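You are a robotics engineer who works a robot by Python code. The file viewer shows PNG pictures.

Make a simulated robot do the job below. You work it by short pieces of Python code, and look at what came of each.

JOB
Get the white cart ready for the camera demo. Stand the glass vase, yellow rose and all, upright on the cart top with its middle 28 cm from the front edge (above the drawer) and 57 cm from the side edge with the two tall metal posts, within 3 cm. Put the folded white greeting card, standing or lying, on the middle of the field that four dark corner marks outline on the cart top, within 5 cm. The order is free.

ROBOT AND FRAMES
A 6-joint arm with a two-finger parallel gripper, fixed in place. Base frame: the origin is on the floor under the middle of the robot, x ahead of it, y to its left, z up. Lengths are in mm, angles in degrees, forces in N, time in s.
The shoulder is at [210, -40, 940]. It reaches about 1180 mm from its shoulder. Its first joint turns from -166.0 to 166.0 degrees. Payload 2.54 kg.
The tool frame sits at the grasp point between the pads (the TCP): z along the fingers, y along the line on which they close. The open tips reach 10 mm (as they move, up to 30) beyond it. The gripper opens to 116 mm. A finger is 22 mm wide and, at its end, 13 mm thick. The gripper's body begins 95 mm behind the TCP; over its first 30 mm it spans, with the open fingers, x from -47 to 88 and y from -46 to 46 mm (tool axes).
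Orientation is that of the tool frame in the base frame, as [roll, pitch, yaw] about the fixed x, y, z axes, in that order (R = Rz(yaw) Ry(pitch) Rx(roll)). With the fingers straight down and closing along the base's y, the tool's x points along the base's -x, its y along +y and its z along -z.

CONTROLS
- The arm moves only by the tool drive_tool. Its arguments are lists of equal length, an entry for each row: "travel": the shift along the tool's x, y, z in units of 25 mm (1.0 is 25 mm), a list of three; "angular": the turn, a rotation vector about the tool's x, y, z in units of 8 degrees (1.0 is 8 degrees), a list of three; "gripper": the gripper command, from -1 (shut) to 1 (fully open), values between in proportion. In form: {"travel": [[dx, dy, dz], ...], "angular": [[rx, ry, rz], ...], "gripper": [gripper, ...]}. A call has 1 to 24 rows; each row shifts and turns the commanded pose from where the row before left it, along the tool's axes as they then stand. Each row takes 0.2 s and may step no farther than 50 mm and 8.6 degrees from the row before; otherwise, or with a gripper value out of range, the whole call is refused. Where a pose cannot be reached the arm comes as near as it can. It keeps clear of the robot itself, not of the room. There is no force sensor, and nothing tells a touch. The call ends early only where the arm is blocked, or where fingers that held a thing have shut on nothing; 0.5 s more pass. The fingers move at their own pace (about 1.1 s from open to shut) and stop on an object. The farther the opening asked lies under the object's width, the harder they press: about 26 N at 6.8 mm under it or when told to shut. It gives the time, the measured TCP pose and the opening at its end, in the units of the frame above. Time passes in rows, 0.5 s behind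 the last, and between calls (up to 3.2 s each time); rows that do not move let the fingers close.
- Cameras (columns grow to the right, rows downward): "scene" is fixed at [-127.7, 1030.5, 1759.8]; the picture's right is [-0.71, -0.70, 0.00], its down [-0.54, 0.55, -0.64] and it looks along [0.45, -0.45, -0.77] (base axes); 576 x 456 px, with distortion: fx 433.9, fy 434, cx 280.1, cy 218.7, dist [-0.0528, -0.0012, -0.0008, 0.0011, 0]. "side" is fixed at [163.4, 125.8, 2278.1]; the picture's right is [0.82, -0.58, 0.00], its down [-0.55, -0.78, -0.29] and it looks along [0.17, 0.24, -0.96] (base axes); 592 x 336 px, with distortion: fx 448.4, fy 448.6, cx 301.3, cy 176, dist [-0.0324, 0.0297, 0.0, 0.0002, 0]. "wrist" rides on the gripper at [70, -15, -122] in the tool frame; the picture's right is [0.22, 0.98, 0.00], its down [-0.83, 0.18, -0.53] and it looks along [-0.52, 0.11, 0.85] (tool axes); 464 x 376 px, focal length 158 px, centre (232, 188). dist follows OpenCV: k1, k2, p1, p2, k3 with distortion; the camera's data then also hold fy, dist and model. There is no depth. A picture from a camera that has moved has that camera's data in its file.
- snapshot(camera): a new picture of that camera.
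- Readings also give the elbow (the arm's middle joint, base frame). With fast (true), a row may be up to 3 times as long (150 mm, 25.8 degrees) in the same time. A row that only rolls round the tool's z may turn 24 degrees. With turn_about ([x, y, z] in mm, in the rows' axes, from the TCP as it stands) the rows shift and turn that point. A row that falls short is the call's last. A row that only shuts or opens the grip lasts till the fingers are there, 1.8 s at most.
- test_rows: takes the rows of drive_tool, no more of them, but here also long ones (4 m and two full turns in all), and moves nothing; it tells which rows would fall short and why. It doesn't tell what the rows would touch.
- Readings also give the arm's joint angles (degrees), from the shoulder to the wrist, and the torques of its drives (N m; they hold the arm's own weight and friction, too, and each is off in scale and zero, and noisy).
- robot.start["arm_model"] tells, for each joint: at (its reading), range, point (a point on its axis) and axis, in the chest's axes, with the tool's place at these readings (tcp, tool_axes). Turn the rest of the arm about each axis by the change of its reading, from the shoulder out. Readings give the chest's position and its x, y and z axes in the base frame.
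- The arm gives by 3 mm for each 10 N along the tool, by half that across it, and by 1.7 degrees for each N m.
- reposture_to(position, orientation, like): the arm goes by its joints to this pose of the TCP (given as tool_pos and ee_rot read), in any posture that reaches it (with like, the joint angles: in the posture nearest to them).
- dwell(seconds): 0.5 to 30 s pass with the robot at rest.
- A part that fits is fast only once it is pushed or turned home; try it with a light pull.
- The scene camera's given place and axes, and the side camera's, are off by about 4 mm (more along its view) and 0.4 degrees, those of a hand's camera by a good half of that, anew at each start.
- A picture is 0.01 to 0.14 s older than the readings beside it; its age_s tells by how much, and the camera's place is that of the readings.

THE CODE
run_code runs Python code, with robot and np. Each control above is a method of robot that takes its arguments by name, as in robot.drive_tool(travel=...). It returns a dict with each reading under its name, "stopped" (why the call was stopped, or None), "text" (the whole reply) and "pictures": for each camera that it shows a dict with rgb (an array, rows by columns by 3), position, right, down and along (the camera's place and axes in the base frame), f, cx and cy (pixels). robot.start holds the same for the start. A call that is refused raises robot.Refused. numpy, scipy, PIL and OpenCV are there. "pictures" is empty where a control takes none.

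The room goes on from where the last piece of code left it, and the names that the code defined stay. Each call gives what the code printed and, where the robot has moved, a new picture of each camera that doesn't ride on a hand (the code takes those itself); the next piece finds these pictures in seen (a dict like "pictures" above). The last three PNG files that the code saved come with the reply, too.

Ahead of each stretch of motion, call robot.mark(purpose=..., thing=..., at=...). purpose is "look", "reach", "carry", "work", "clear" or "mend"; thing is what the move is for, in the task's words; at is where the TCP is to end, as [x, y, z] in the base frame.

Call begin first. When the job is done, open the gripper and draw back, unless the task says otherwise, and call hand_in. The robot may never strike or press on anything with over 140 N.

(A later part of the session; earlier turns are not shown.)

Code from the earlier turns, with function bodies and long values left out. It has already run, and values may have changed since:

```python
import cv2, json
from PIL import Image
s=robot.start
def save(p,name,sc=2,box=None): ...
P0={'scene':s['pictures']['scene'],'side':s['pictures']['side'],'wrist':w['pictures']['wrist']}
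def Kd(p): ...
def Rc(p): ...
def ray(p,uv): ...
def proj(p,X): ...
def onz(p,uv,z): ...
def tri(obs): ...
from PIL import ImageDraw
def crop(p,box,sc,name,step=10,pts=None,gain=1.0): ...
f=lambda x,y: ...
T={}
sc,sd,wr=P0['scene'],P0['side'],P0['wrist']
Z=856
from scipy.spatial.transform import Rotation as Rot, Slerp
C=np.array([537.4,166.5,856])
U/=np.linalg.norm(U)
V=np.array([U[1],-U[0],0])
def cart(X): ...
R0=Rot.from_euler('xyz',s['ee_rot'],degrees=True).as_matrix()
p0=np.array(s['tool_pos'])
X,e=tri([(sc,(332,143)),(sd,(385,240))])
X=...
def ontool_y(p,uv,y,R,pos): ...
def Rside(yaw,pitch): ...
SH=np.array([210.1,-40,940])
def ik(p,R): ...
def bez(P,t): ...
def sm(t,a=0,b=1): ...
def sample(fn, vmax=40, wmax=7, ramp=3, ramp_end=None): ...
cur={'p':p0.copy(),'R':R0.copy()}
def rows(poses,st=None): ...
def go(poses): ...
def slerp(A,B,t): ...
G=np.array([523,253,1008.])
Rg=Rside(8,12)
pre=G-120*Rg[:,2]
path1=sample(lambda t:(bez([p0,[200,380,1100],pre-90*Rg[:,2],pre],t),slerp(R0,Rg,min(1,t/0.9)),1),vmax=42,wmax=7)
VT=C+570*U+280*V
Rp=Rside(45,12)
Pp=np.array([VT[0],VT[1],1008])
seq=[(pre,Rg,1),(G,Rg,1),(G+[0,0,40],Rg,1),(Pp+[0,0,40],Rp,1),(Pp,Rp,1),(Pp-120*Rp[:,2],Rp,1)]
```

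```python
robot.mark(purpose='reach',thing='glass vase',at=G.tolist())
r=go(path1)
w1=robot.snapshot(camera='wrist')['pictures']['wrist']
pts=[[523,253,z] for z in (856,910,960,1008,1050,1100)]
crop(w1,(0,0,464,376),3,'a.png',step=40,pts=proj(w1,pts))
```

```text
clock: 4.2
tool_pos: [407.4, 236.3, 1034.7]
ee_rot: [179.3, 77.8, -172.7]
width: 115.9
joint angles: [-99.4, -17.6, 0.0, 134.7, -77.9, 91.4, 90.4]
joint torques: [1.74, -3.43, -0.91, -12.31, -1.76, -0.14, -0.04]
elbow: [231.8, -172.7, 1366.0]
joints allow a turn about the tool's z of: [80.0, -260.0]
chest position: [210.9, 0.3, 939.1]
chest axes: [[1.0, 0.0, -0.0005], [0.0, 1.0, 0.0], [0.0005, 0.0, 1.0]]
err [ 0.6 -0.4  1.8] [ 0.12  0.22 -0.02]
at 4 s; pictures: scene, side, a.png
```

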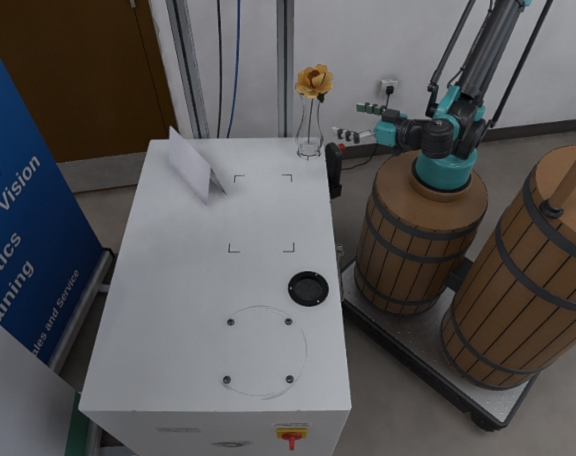

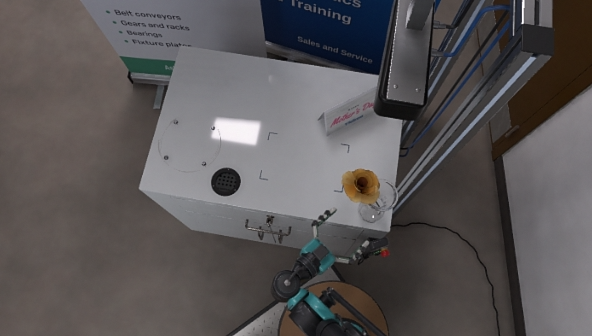

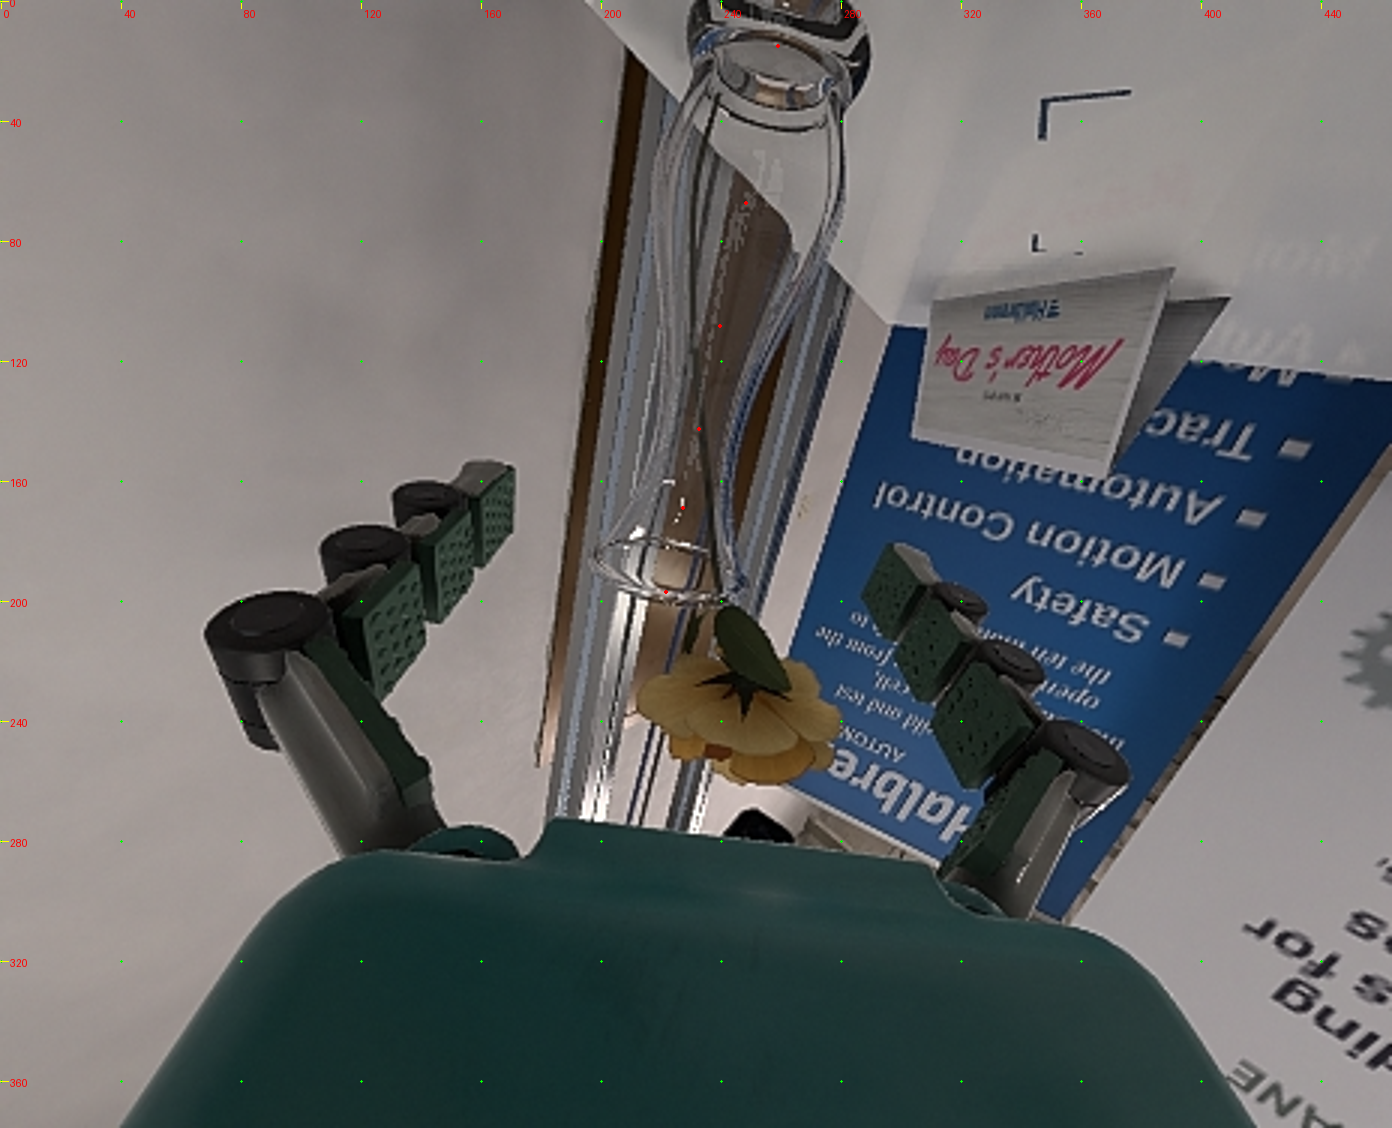

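```python
def rect(p,c,name,hw=90,z0=840,z1=1200,k=3):
    d=np.array([c[0],c[1],0])-np.array([*p['position'][:2],0]);d/=np.linalg.norm(d);l=np.array([d[1],-d[0],0])
    a,z=np.meshgrid(np.arange(-hw,hw,1/k),np.arange(z1,z0,-1/k))
    X=np.array([c[0],c[1],0])+a[...,None]*l+z[...,None]*np.array([0,0,1.])
    uv=proj(p,X.reshape(-1,3)).reshape(*a.shape,2).astype(np.float32)
    im=Image.fromarray(np.clip(cv2.remap(p['rgb'],uv[...,0],uv[...,1],cv2.INTER_CUBIC)*1.4,0,255).astype(np.uint8));D=ImageDraw.Draw(im)
    for zz in range(z0,z1,20):
        D.text((2,(z1-zz)*k-5),str(zz),fill=(255,0,0))
        for aa in range(-60,61,20): x,y=(aa+hw)*k,(z1-zz)*k;D.ellipse([x-1,y-1,x+1,y+1],fill=(0,255,0))
    im.save(name)
rect(w1,(523,253),'a.png')
crop(w1,(295,75,420,170),9,'b.png',gain=1.4)
RN=tri([(sc,(210,166)),(sd,(323.5,111.5)),(w1,(369.8,158))]);RF=tri([(sc,(169.6,124.5)),(w1,(303.7,144.8))])
print(RN,RF)
print(tri([(sc,(226.5,194.7)),(sd,(326,136)),(w1,(391,88.7))]),tri([(sc,(206.5,206)),(sd,(317.3,120)),(w1,(410,98.5))]),onz(w1,(310,99),856))
print(onz(w1,(347,33),856),onz(seen['side'],(139,188),856))
print('leaf',tri([(sc,(321.5,102)),(w1,(262,230))]))
```

```text
(array([571.76347317, 580.22830449, 984.96907711]), [array([-0.5,  0.6]), array([0.5, 0.6]), array([0. , 0.8])]) (array([784.71407173, 551.58599484, 985.20231438]), [array([-0. ,  0.5]), array([-0.4,  0.2])])
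(array([566.40035526, 545.69562774, 855.16390674]), [array([-0.7,  0.1]), array([0.8, 0.8]), array([1.7, 0.6])]) (array([575.63758273, 611.99760988, 854.35427638]), [array([-0.9, -0.2]), array([0.3, 0.8]), array([1. , 0.3])]) [762.13116352 505.07960186 856.        ]
[492.56215774 356.25126036 856.        ] [-47.42318152 756.69422333 856.        ]
leaf (array([ 443.86636732,  301.61501382, 1106.08771111]), [array([ 0.2, -0.4]), array([ 0.6, -0.5])])
at 4 s; pictures: a.png, b.png
```

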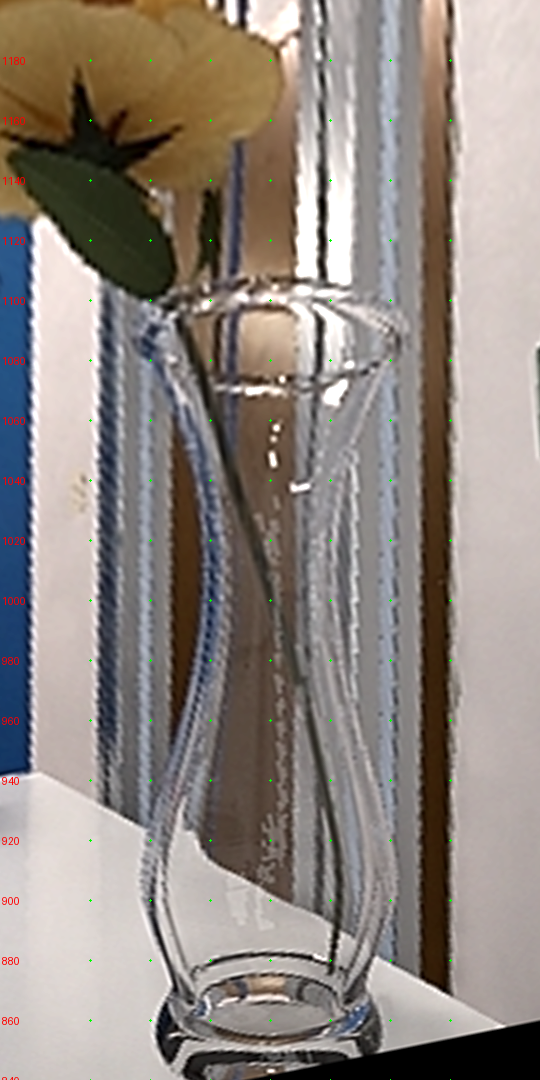

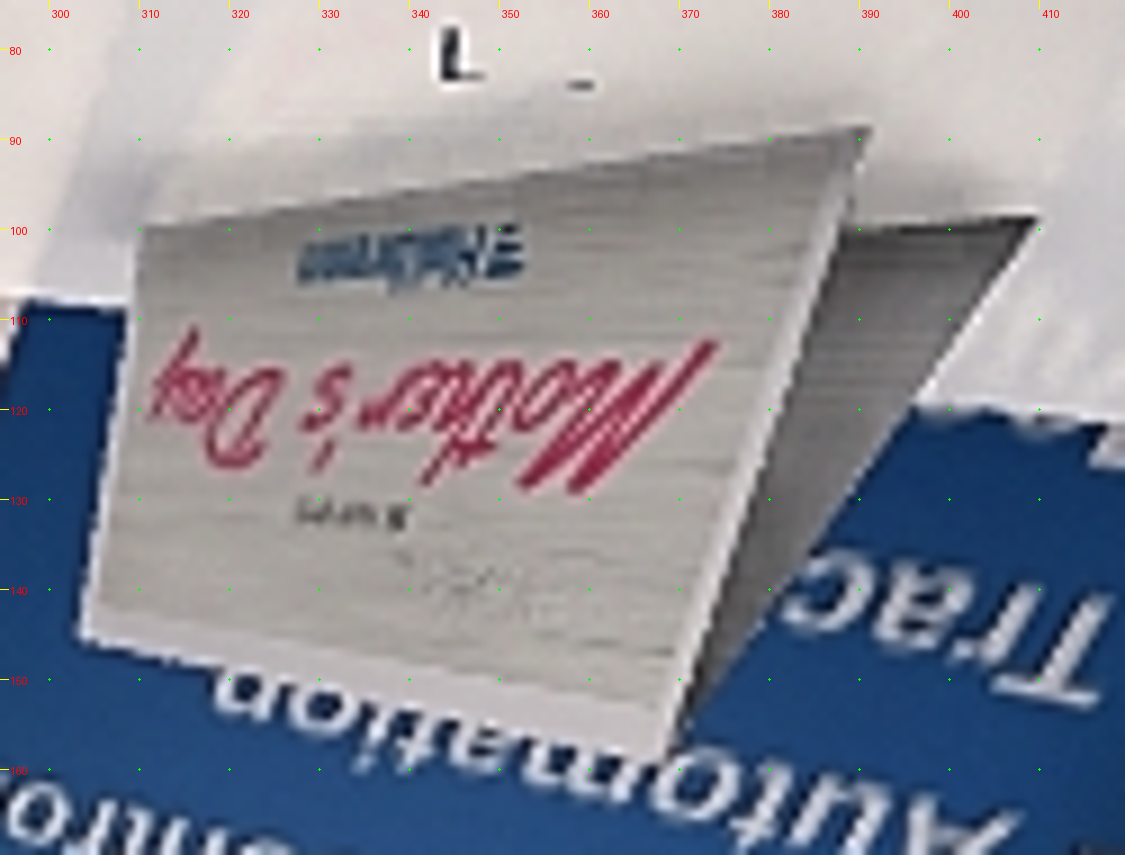

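```python
gw=lambda mm:mm/58-1
G=np.array([522,253,1007.5])
a=cur['p'].copy()
path=sample(lambda t:(a+(G-a)*t,Rg,gw(116-26*sm(t,0.5,1))),vmax=26,ramp=1,ramp_end=2)
path+=[(G,Rg,gw(34))]*2
print(len(path))
r=go(path)
w2=robot.snapshot(camera='wrist')['pictures']['wrist']
crop(w2,(0,0,464,376),3,'a.png',step=40,pts=proj(w2,pts[1:]))
```

```text
9
clock: 7.2
tool_pos: [523.9, 252.5, 1008.0]
ee_rot: [179.8, 77.9, -172.2]
width: 46.7
joint angles: [-73.7, -8.3, 0.0, 144.0, -76.7, 66.2, 84.6]
joint torques: [2.17, -7.54, -1.25, -11.05, -1.62, -0.19, -0.06]
elbow: [191.7, -100.6, 1381.5]
joints allow a turn about the tool's z of: [80.0, -250.0]
chest position: [211.0, 0.5, 939.1]
chest axes: [[1.0, 0.0, -0.0005], [0.0, 1.0, -0.0002], [0.0005, 0.0002, 1.0]]
err [ 1.9 -0.5  0.5] [ 0.03  0.1  -0.  ]
at 7 s; pictures: scene, side, a.png
```

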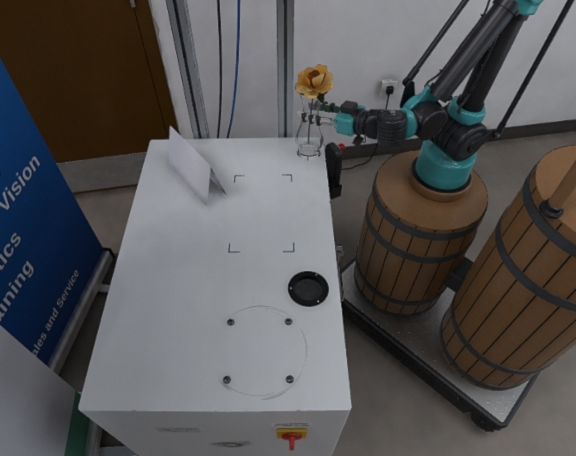

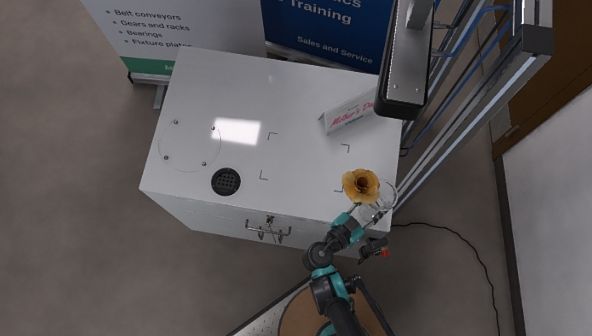

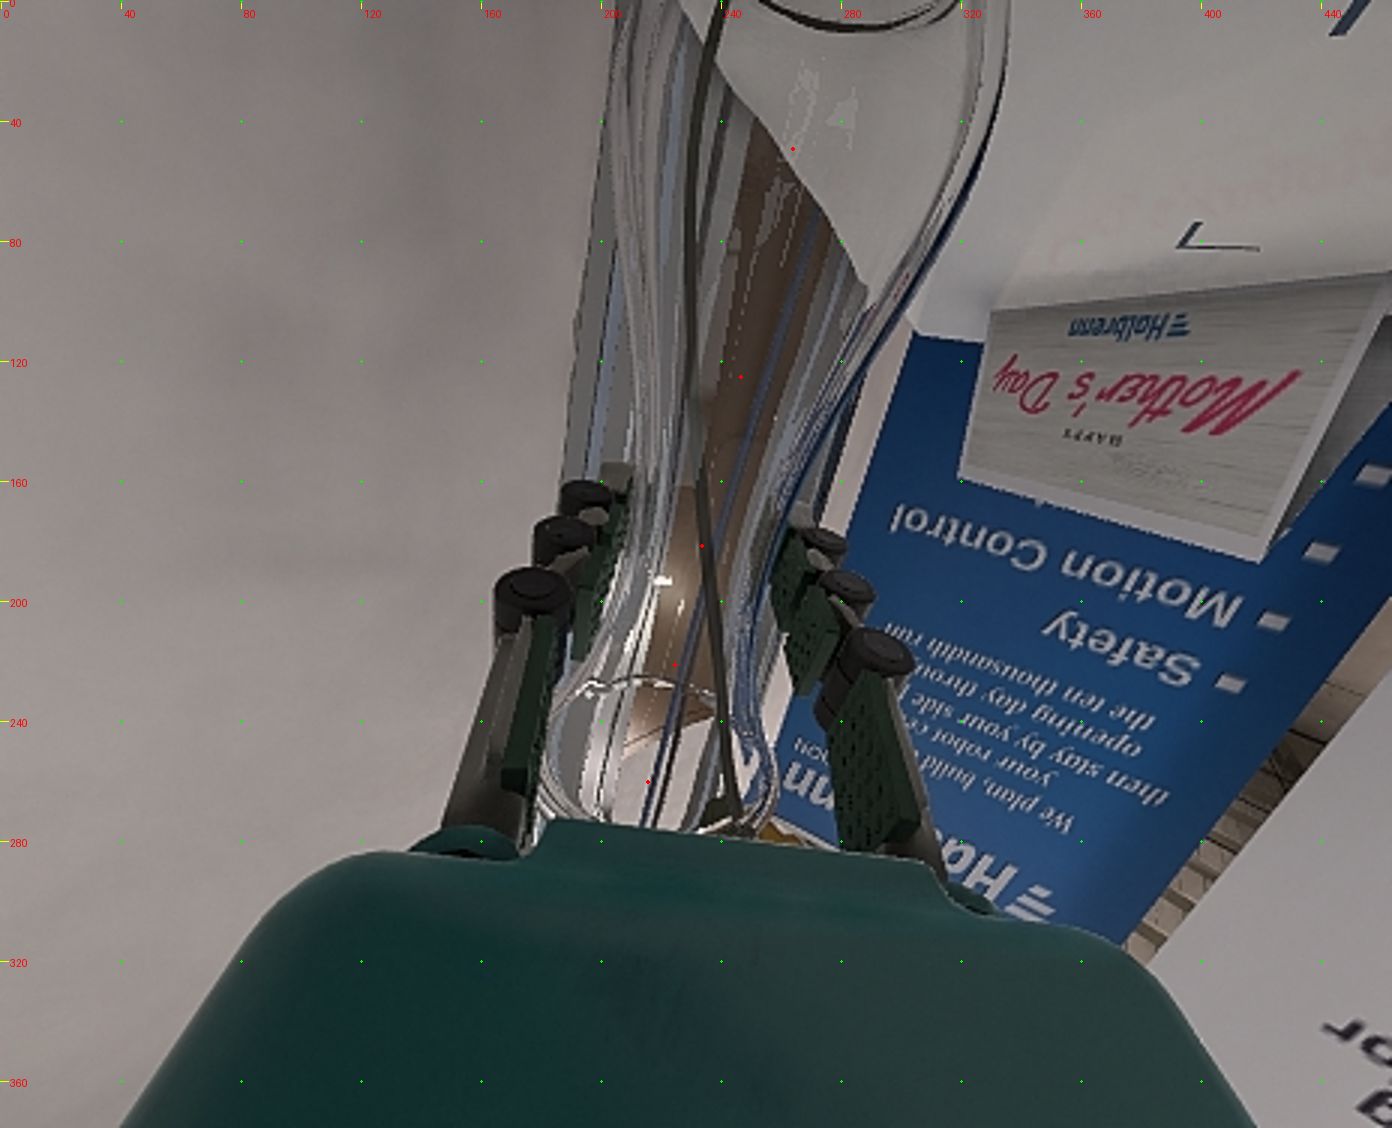

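```python
Rp=Rside(55,12);Pp=np.array([VT[0],VT[1],G[2]])
a=cur['p'].copy()
def fn(t):
    h=sm(t,0.08,0.97)
    q=a+(Pp-a)*h
    q[2]=G[2]+50*sm(t,0,0.22)-34*sm(t,0.72,1)
    return q,slerp(Rg,Rp,h),gw(34)
path=sample(fn,vmax=32,wmax=5,ramp=4,ramp_end=4)
print(len(path),[q.round(0).tolist() for q,_,_ in path])
t=robot.test_rows(**rows(path))['text'];print(t)
if 'every row' in t:
    robot.mark(purpose='carry',thing='glass vase with the yellow rose',at=Pp.tolist())
    r=go(path)
    w3=robot.snapshot(camera='wrist')['pictures']['wrist']
    mp=cur['mp'];pts=[mp+[0,0,z-1008] for z in (910,960,1008,1050,1100)]
    crop(w3,(0,0,464,376),3,'a.png',step=40,pts=proj(w3,pts))
```

```text
23 [[522.0, 253.0, 1014.0], [522.0, 253.0, 1026.0], [519.0, 260.0, 1043.0], [512.0, 279.0, 1057.0], [502.0, 308.0, 1058.0], [491.0, 338.0, 1058.0], [480.0, 367.0, 1058.0], [469.0, 396.0, 1058.0], [459.0, 425.0, 1058.0], [448.0, 455.0, 1058.0], [437.0, 484.0, 1058.0], [426.0, 513.0, 1058.0], [416.0, 542.0, 1058.0], [405.0, 571.0, 1058.0], [394.0, 601.0, 1058.0], [383.0, 630.0, 1058.0], [372.0, 659.0, 1058.0], [362.0, 688.0, 1056.0], [351.0, 717.0, 1051.0], [343.0, 739.0, 1044.0], [337.0, 755.0, 1036.0], [334.0, 765.0, 1029.0], [333.0, 768.0, 1024.0]]
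every row is in reach
clock: 12.7
tool_pos: [334.2, 767.3, 1025.1]
ee_rot: [-179.6, 78.0, -124.7]
width: 46.7
joint angles: [-91.4, 27.9, 0.0, 130.3, -70.5, 38.2, 74.4]
joint torques: [1.42, -30.22, -1.24, -16.12, -1.63, -1.06, -0.05]
elbow: [205.3, 171.8, 1331.8]
joints allow a turn about the tool's z of: [90.0, -240.0]
chest position: [210.4, 2.3, 939.4]
chest axes: [[1.0, 0.0, -0.0005], [0.0, 1.0, -0.0018], [0.0005, 0.0018, 1.0]]
err [ 1.7 -0.3  1.6] [-0.05 -0.07 -0.09]
at 13 s; pictures: scene, side, a.png
```

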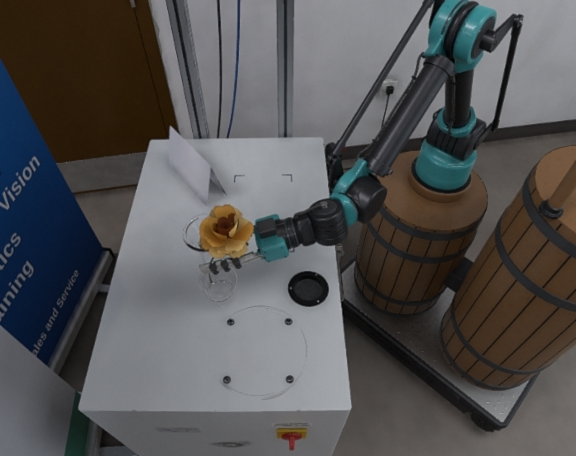

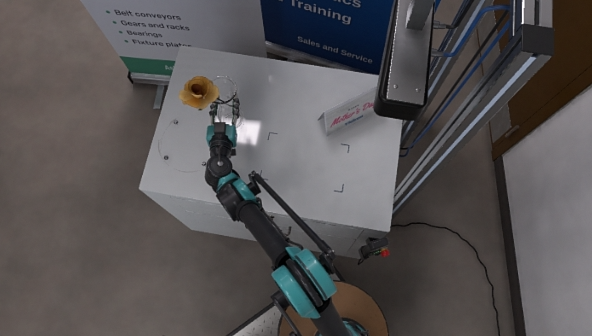

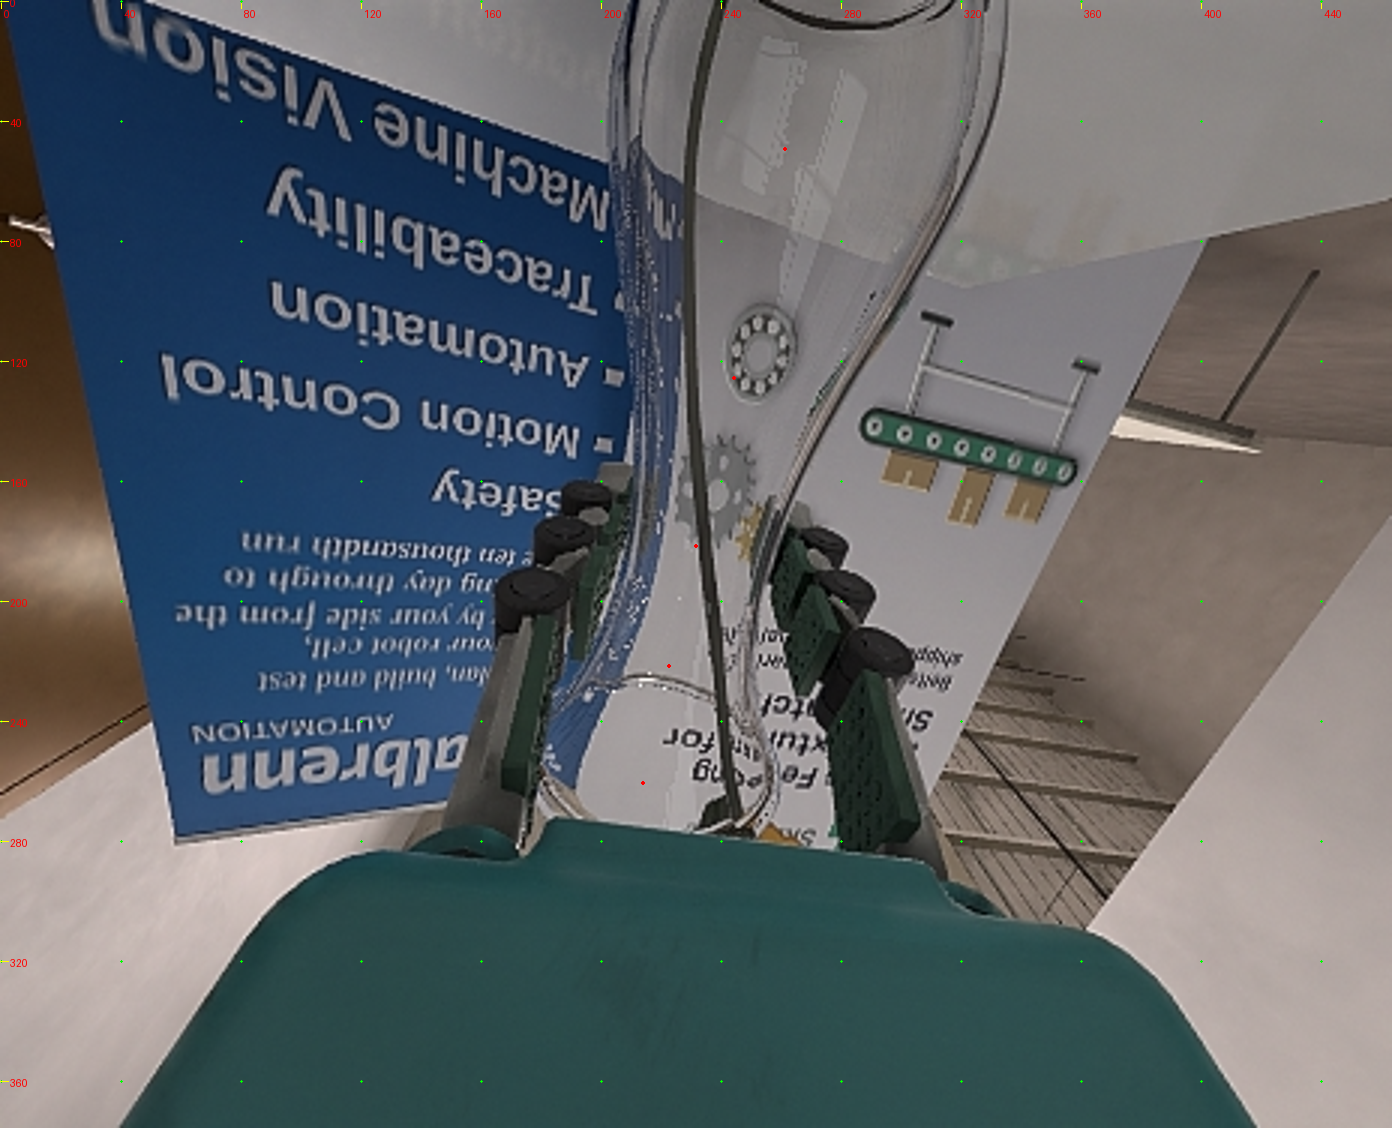

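```python
Pd=np.array([VT[0],VT[1],1005.0])
a=cur['p'].copy()
r=go([(a+(Pd-a)*t,Rp,gw(34)) for t in (0.35,0.65,0.86,1.0)])
w4=robot.snapshot(camera='wrist')['pictures']['wrist']
save(np.hstack([w3['rgb'][:300,140:350],w4['rgb'][:300,140:350]]),'a.png',3)
```

```text
clock: 13.8
tool_pos: [334.4, 766.0, 1008.5]
ee_rot: [179.6, 78.0, -125.6]
width: 46.7
joint angles: [-91.3, 29.3, 0.0, 132.5, -70.4, 38.1, 74.5]
joint torques: [0.67, -27.74, -1.58, -12.87, -0.58, -0.54, -0.03]
elbow: [205.2, 179.0, 1325.0]
joints allow a turn about the tool's z of: [90.0, -240.0]
chest position: [210.2, 0.4, 939.5]
chest axes: [[1.0, 0.0, -0.0004], [0.0, 1.0, -0.0012], [0.0004, 0.0012, 1.0]]
err [ 1.9 -1.6  3.5] [ 0.05  0.07 -0.21]
at 14 s; pictures: scene, side, a.png
```

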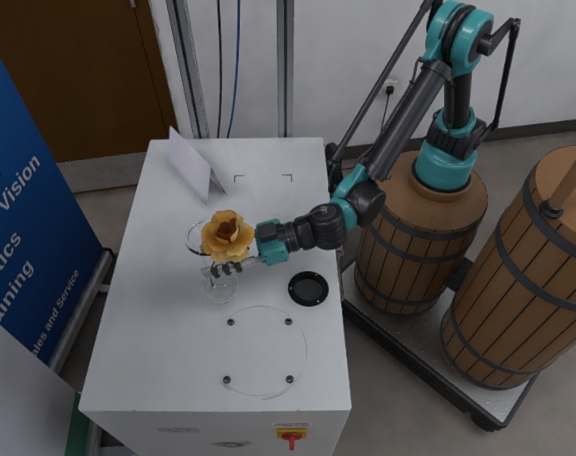

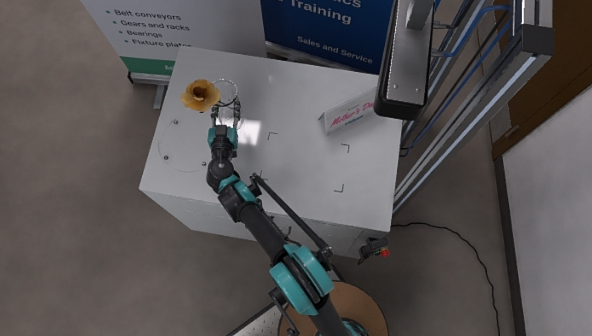

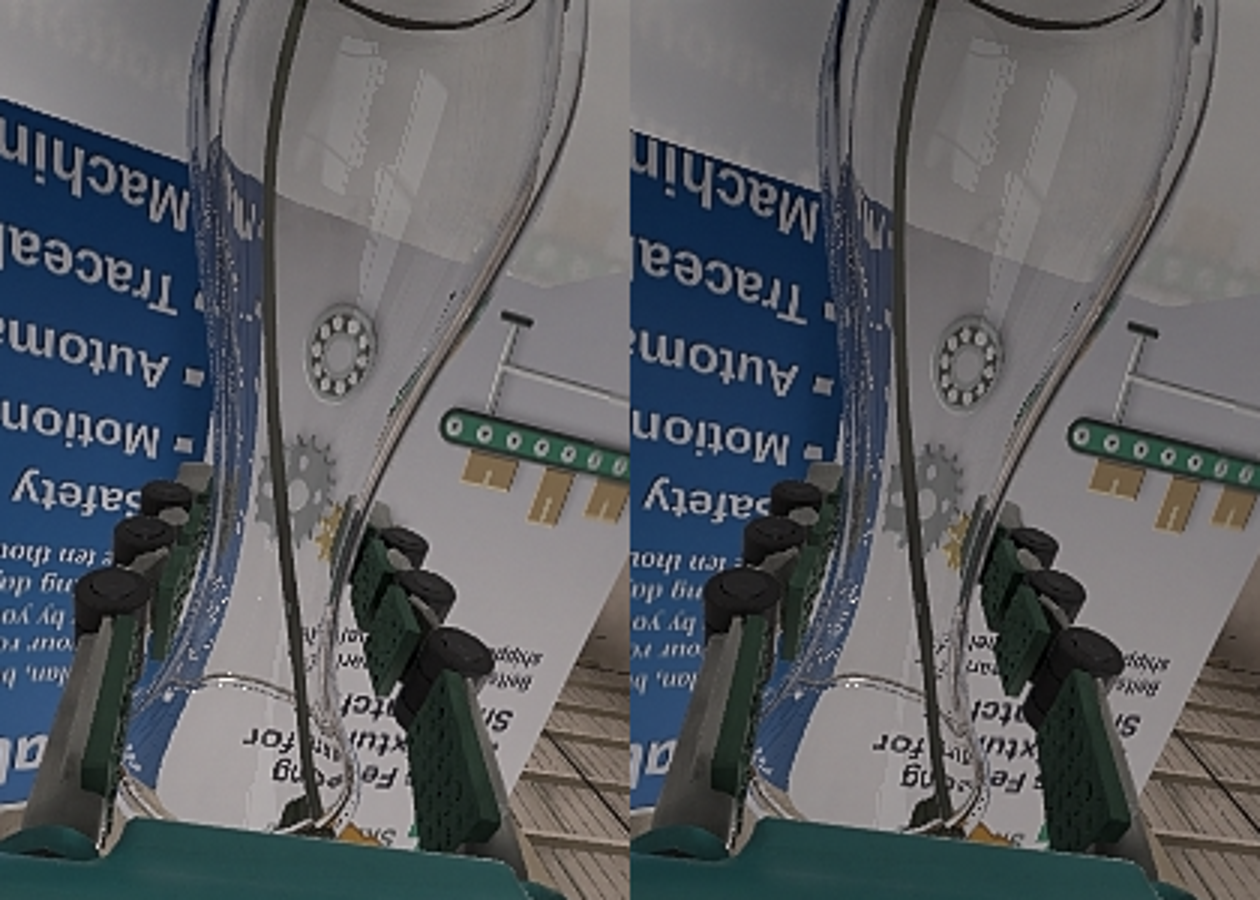

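```python
RN,e1=tri([(sc,(210,166)),(sd,(323.5,111.5)),(w1,(368.8,159)),(w2,(419.5,186.5))]);RF,e2=tri([(sc,(169.6,124.5)),(w1,(303.3,145.3)),(w2,(319,158.5))])
print(RN,e1,RF,e2)
CC=(RN+RF)/2;cyaw=np.degrees(np.arctan2(*(RF-RN)[[1,0]]));print(CC,cyaw,cart(CC))
for z in (1400,1500,1600,1700): print('overhead',z,cart(onz(w1,(252,270),z)),cart(onz(w1,(241,277),z)),cart(onz(w1,(264,279),z)))
Rc_=Rside(cyaw,90)
back=cur['p']-85*Rp[:,2]
preC=np.array([CC[0],CC[1],1050.])
a=cur['p'].copy()
pathA=[(a,Rp,1)]+sample(lambda t:(a+(back-a)*t,Rp,1),vmax=32,ramp=2,ramp_end=1)
pathB=sample(lambda t:(bez([back,back-70*Rp[:,2]+[20,-20,0],[430,570,1090],[640,570,1090],preC],t),slerp(Rp,Rc_,np.clip(t/0.9,0,1)),gw(116-56*sm(t,0.4,0.9))),vmax=42,wmax=7.5,ramp=1,ramp_end=3)
hand=np.array([[x,y,z] for x in(-12,12) for y in(-80,-58,58,80) for z in(12,-30,-70)]+[[x,y,z] for x in(-55,95) for y in(-46,46) for z in(-95,-160)],float)
for q,Q,g in pathA+pathB:
    H=q+hand@Q.T
    print(q.round(0),'vase',np.hypot(H[:,0]-334,H[:,1]-766).min().round(0),'rose',np.linalg.norm(H-[268,764,1150],axis=1).min().round(0),'zmin',H[:,2].min().round(0),ik(q,Q)[0])
print(len(pathA),len(pathB),robot.test_rows(**rows((pathA+pathB)[-24:]))['text'])
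```

```text
[572.49655037 579.6671515  986.06694938] [array([-0.6,  0. ]), array([0.8, 0.4]), array([0.3, 0.1]), array([1.7, 0.6])] [784.28640001 551.45478814 986.59224105] [array([0. , 0.1]), array([-0.1,  0.2]), array([-0. , -0.1])]
[678.39147519 565.56096982 986.32959522] -7.587657010770316 [182.6 381.8 986.3]
overhead 1400 [ 111.   258.1 1400. ] [  97.8  208.2 1400. ] [ 156.   255.6 1400. ]
overhead 1500 [  86.8  360.3 1500. ] [  70.3  298.2 1500. ] [ 142.7  357.1 1500. ]
overhead 1600 [  62.6  462.4 1600. ] [  42.9  388.2 1600. ] [ 129.5  458.7 1600. ]
overhead 1700 [  38.3  564.6 1700. ] [  15.4  478.1 1700. ] [ 116.3  560.3 1700. ]
[ 333.  768. 1005.] vase 57.0 rose 83.0 zmin 932.0 [ -91.   27.  123. -114.   39.  128.]
[ 328.  761. 1007.] vase 56.0 rose 86.0 zmin 934.0 [ -92.   26.  123. -114.   40.  128.]
[ 319.  748. 1010.] vase 57.0 rose 93.0 zmin 937.0 [ -93.   25.  124. -113.   41.  128.]
[ 305.  729. 1015.] vase 65.0 rose 108.0 zmin 942.0 [ -94.   22.  124. -112.   42.  128.]
[ 292.  709. 1020.] vase 80.0 rose 122.0 zmin 947.0 [ -96.   20.  124. -111.   43.  128.]
[ 285.  699. 1023.] vase 88.0 rose 122.0 zmin 950.0 [ -97.   19.  124. -110.   44.  127.]
[ 283.  689. 1025.] vase 93.0 rose 120.0 zmin 956.0 [ -97.   18.  123. -104.   44.  124.]
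[ 288.  670. 1031.] vase 92.0 rose 114.0 zmin 971.0 [-97.  15. 120. -92.  43. 117.]
[ 301.  652. 1037.] vase 87.0 rose 108.0 zmin 988.0 [-96.  12. 117. -80.  44. 110.]
[ 321.  636. 1045.] vase 77.0 rose 107.0 zmin 1007.0 [-94.  10. 113. -68.  44. 102.]
[ 347.  622. 1052.] vase 72.0 rose 109.0 zmin 1022.0 [-91.   9. 110. -57.  45.  94.]
[ 379.  610. 1059.] vase 82.0 rose 125.0 zmin 1027.0 [-87.   8. 107. -47.  47.  87.]
[ 414.  599. 1066.] vase 103.0 rose 144.0 zmin 1033.0 [-82.   9. 104. -37.  50.  79.]
[ 452.  590. 1071.] vase 133.0 rose 171.0 zmin 1039.0 [-77.  10. 101. -28.  54.  73.]
[ 491.  583. 1074.] vase 161.0 rose 199.0 zmin 1044.0 [-72.  13.  99. -21.  59.  67.]
[ 530.  578. 1076.] vase 185.0 rose 217.0 zmin 1048.0 [-67.  16.  96. -15.  65.  64.]
[ 568.  573. 1076.] vase 200.0 rose 243.0 zmin 1051.0 [-63.  21.  94. -10.  72.  61.]
[ 603.  571. 1073.] vase 220.0 rose 273.0 zmin 1052.0 [-59.  26.  92.  -6.  79.  60.]
[ 633.  568. 1069.] vase 247.0 rose 304.0 zmin 1053.0 [-56.  31.  90.  -3.  86.  61.]
[ 652.  567. 1064.] vase 269.0 rose 327.0 zmin 1052.0 [-54.  35.  88.  -0.  92.  61.]
[ 670.  566. 1056.] vase 286.0 rose 344.0 zmin 1044.0 [-53.  37.  88.  -0.  92.  60.]
[ 678.  566. 1050.] vase 293.0 rose 352.0 zmin 1038.0 [-52.  37.  88.  -0.  92.  60.]
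6 16 every row is in reach
at 14 s; pictures: scene, side
```

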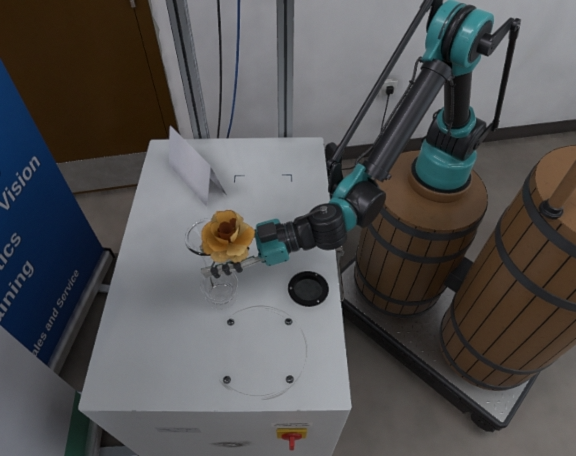

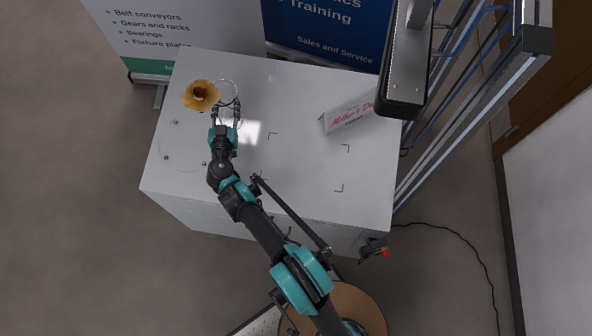

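```python
X,e=tri([(sc,(432,41)),(sd,(196,182))]);print('knuckle',X,e,X-[44,508,1366])
h=np.array([-0.289,0.957,0]);l=np.array([0.957,0.289,0]);print((X-[44,508,1366])@h,(X-[44,508,1366])@l)
crop(w1,(170,235,330,300),8,'a.png',gain=1.8)
crop(sd,(365,0,525,170),7,'b.png',gain=1.8,step=20)
for z in (1400,1450,1500,1550,1600,1650): print(z,[cart(onz(sd,uv,z))[:2].tolist() for uv in [(376,114),(412,119),(386,98),(423,104),(407,28),(422,29),(432,52),(433,24)]])
```

```text
knuckle [ 136.43319697  444.01950456 1439.406912  ] [array([-0., -0.]), array([-0.,  0.])] [ 92.43319697 -63.98049544  73.406912  ]
-87.94252805747585 69.96820631447306
1400 [[147.3, 135.6], [70.0, 137.2], [130.5, 177.0], [50.0, 176.5], [103.2, 361.8], [69.1, 365.1], [41.5, 308.7], [45.3, 383.0]]
1450 [[152.4, 111.1], [79.5, 112.7], [136.5, 150.2], [60.5, 149.8], [110.8, 324.5], [78.5, 327.6], [52.5, 274.4], [56.1, 344.4]]
1500 [[157.4, 86.7], [88.9, 88.2], [142.5, 123.4], [71.1, 123.0], [118.3, 287.2], [88.0, 290.1], [63.6, 240.2], [66.9, 305.9]]
1550 [[162.4, 62.3], [98.3, 63.7], [148.5, 96.6], [81.7, 96.3], [125.8, 249.9], [97.5, 252.6], [74.6, 205.9], [77.8, 267.4]]
1600 [[167.4, 37.9], [107.7, 39.2], [154.5, 69.9], [92.3, 69.5], [133.4, 212.6], [107.0, 215.1], [85.7, 171.6], [88.6, 228.9]]
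1650 [[172.5, 13.5], [117.2, 14.6], [160.4, 43.1], [102.8, 42.8], [140.9, 175.3], [116.5, 177.7], [96.7, 137.3], [99.5, 190.4]]
at 14 s; pictures: a.png, b.png
```

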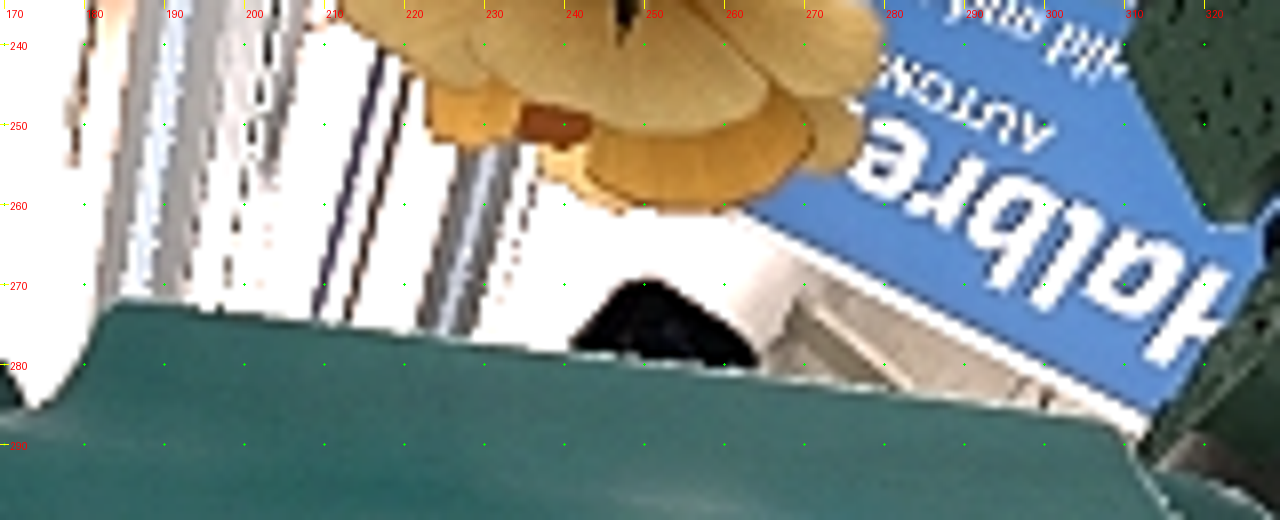

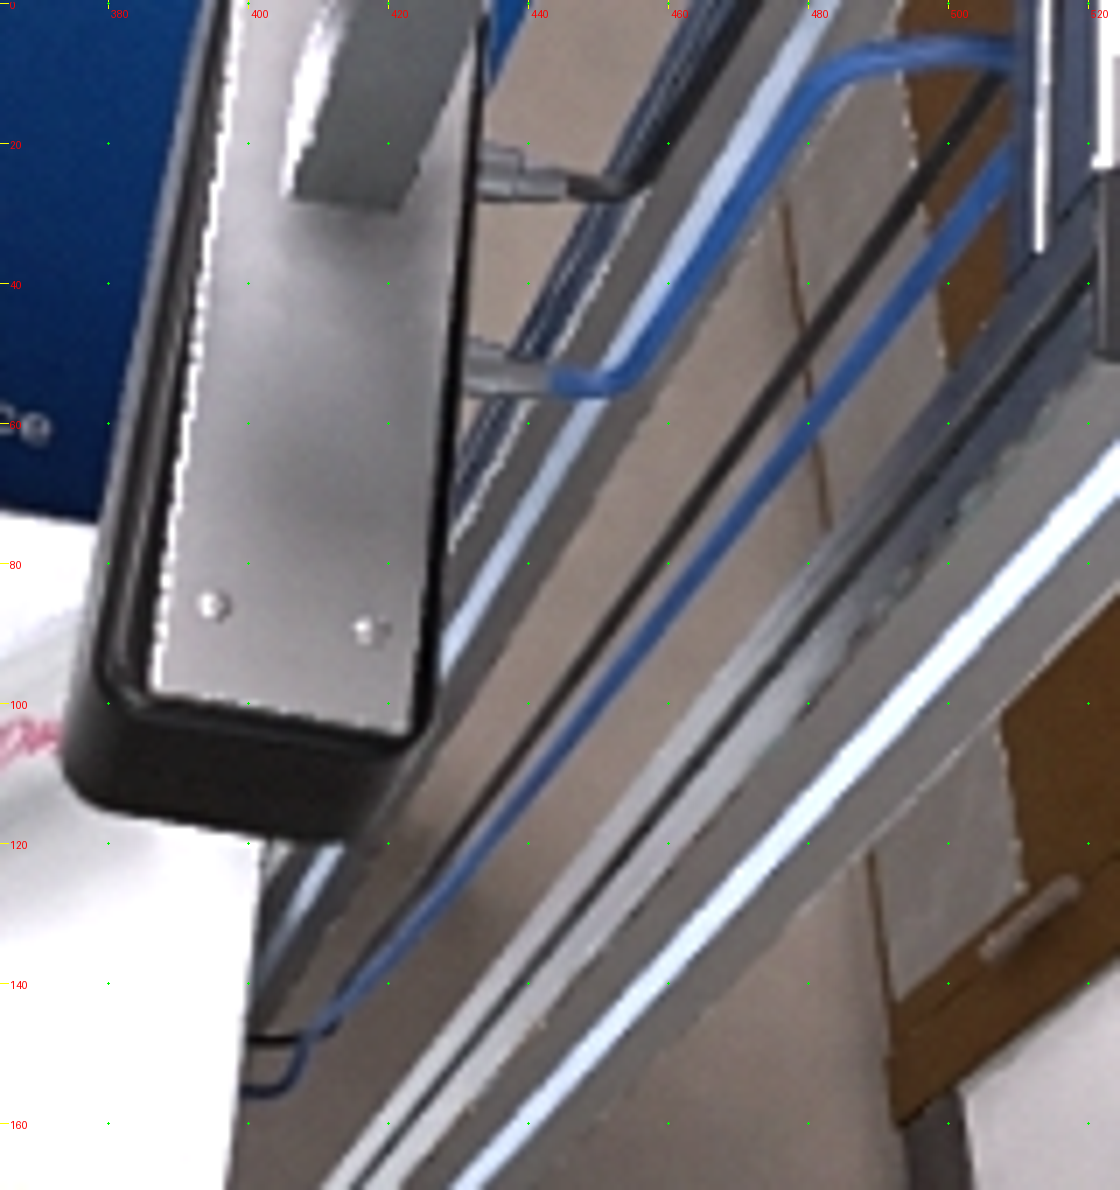

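```python
preC=np.array([CC[0],CC[1],1045.])
pathB=sample(lambda t:(bez([back,back-90*Rp[:,2]+[25,-30,0],[430,545,1080],[640,568,1085],preC],t),slerp(Rp,Rc_,np.clip((t-0.03)/0.87,0,1)),gw(116-60*sm(t,0.2,0.8))),vmax=42,wmax=7.5,ramp=1,ramp_end=3)
print([int(np.hypot(*((q+hand@Q.T)[:,:2]-[334,766]).T).min()) for q,Q,g in pathB],len(pathB))
robot.mark(purpose='clear',thing='glass vase',at=back.tolist())
r=go(pathA)
w5=robot.snapshot(camera='wrist')['pictures']['wrist']
rect(w5,(334,766),'b.png')
if not r['stopped']:
    robot.mark(purpose='reach',thing='folded white greeting card',at=[CC[0],CC[1],988.])
    r=go(pathB)
    w6=robot.snapshot(camera='wrist')['pictures']['wrist']
    crop(w6,(0,0,464,376),3,'a.png',step=40,pts=proj(w6,[RN,CC,RF,(RN+CC)/2]))
```

```text
[97, 100, 100, 93, 91, 101, 120, 145, 172, 197, 208, 224, 248, 269, 285, 293] 16
clock: 16.4
tool_pos: [285.6, 699.5, 1024.1]
ee_rot: [179.1, 77.8, -126.0]
width: 115.9
joint angles: [-96.5, 21.7, 0.0, 134.7, -72.2, 43.0, 77.0]
joint torques: [1.74, -24.71, -1.38, -13.94, -1.22, -0.52, -0.04]
elbow: [190.2, 123.5, 1351.8]
joints allow a turn about the tool's z of: [90.0, -250.0]
chest position: [210.2, 0.4, 939.5]
chest axes: [[1.0, 0.0, -0.0004], [0.0, 1.0, -0.0012], [0.0004, 0.0012, 1.0]]
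err [0.8 0.  1.4] [-0.05  0.27 -0.12]
clock: 20.1
tool_pos: [679.2, 564.0, 1045.6]
ee_rot: [180.0, 0.0, 172.6]
width: 55.7
joint angles: [-52.1, 37.0, 0.0, 90.5, 0.1, 89.8, 59.5]
joint torques: [1.22, -35.41, -1.38, -16.21, -0.1, -0.27, -0.04]
elbow: [374.7, 168.9, 1294.2]
joints allow a turn about the tool's z of: [110.0, -230.0]
chest position: [210.6, 0.7, 939.4]
chest axes: [[1.0, -0.0001, -0.0008], [0.0001, 1.0, -0.0015], [0.0008, 0.0015, 1.0]]
err [ 0.8 -1.6  0.6] [ 0.   -0.    0.19]
at 20 s; pictures: scene, side, b.png, a.png
```

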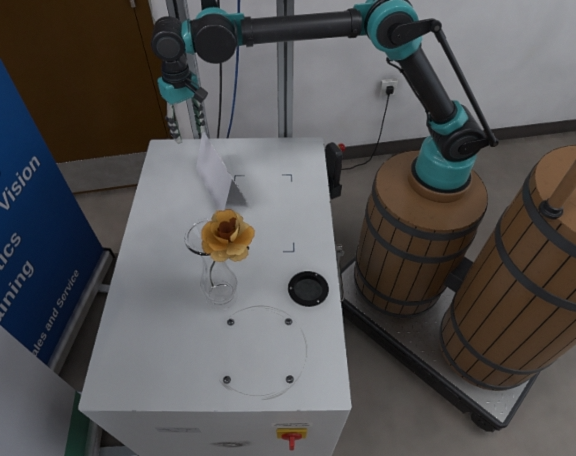

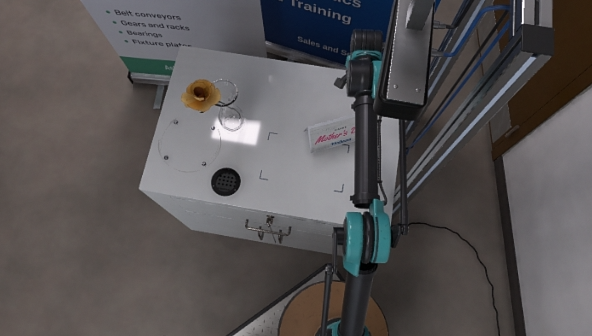

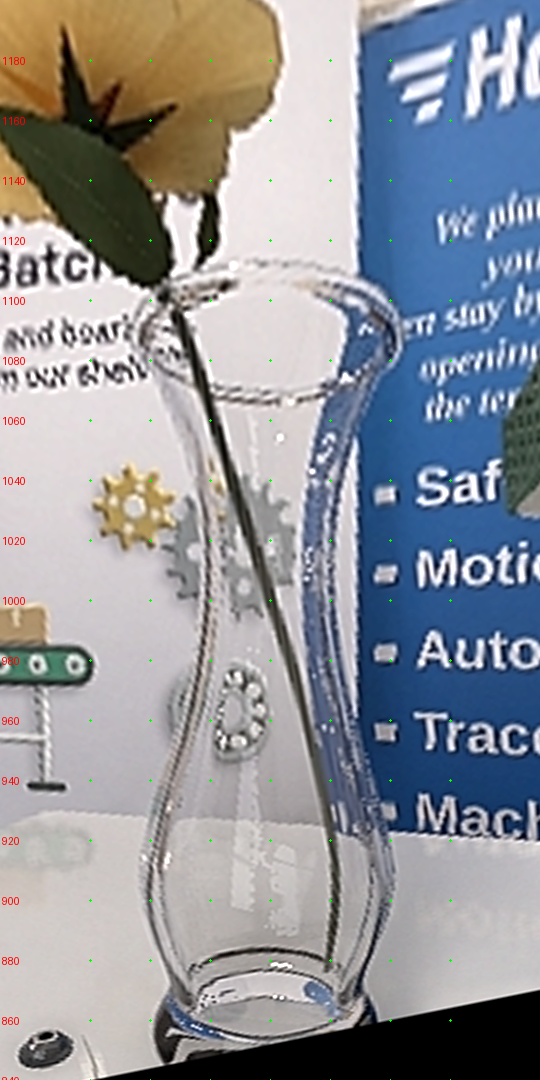

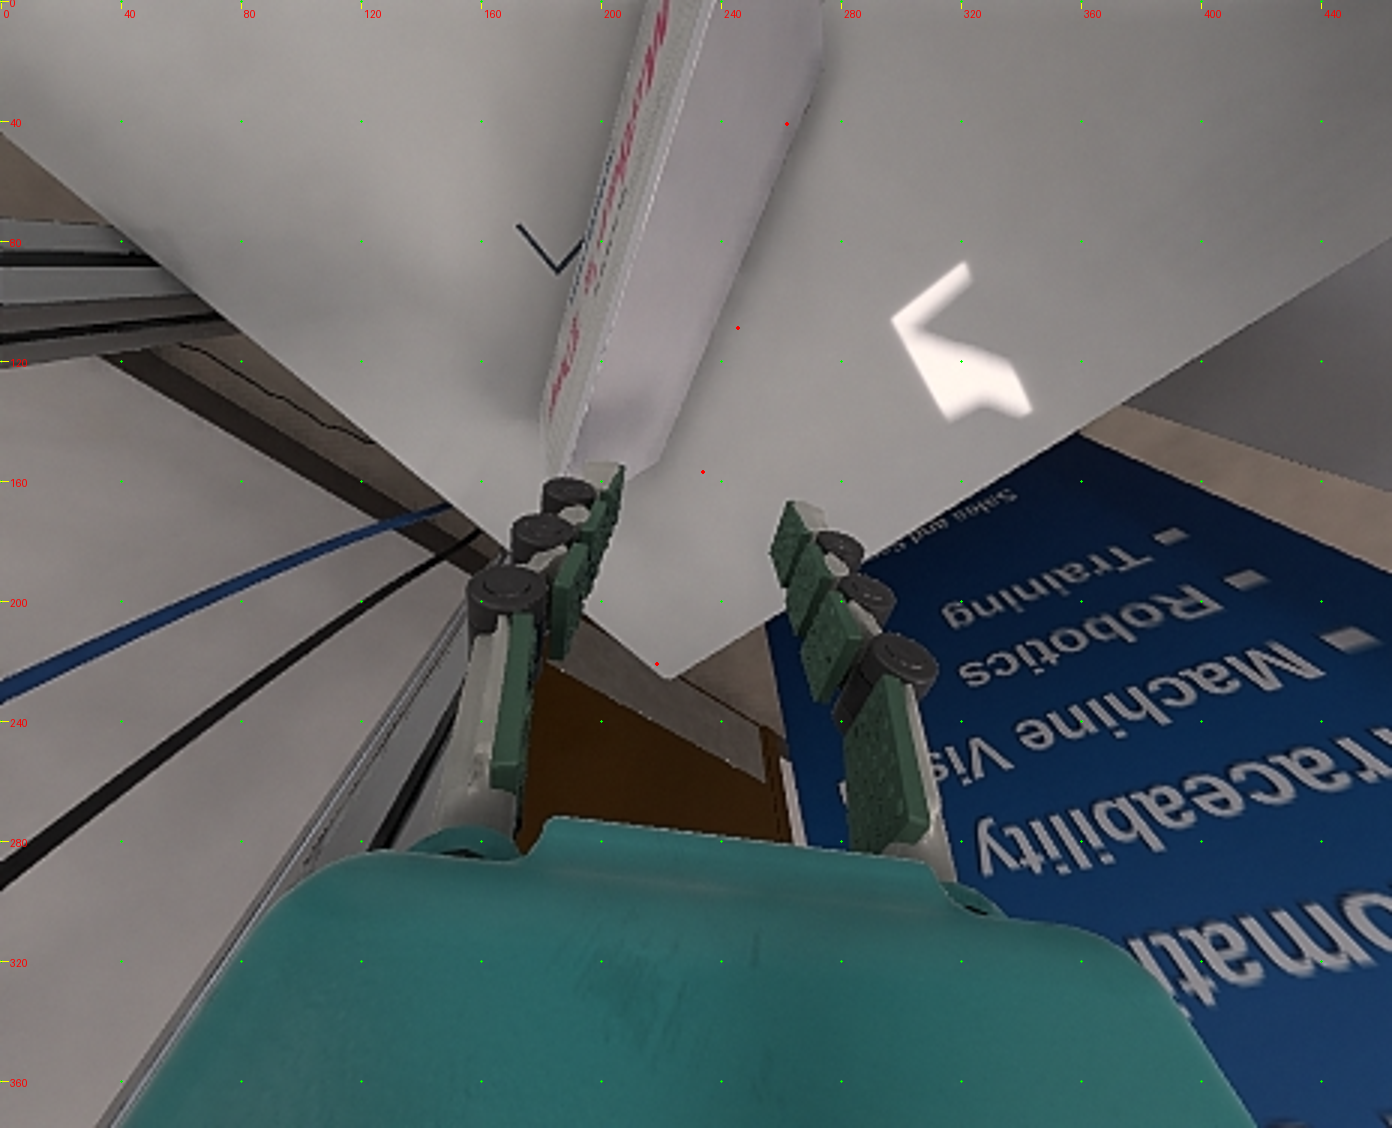

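```python
sc2=robot.snapshot(camera='scene')['pictures']['scene'];sd2=robot.snapshot(camera='side')['pictures']['side'];w7=robot.snapshot(camera='wrist')['pictures']['wrist']
print(np.abs(cv2.GaussianBlur(w7['rgb'].astype(float)-w6['rgb'],(0,0),1.5)).max())
crop(sc2,(160,105,270,220),9,'a.png',gain=1.3);crop(sd2,(290,100,375,170),11,'b.png',gain=1.4);crop(w7,(160,0,300,180),6,'c.png',gain=1.4)
```

```text
21.82490128463023
at 20 s; pictures: a.png, b.png, c.png
```

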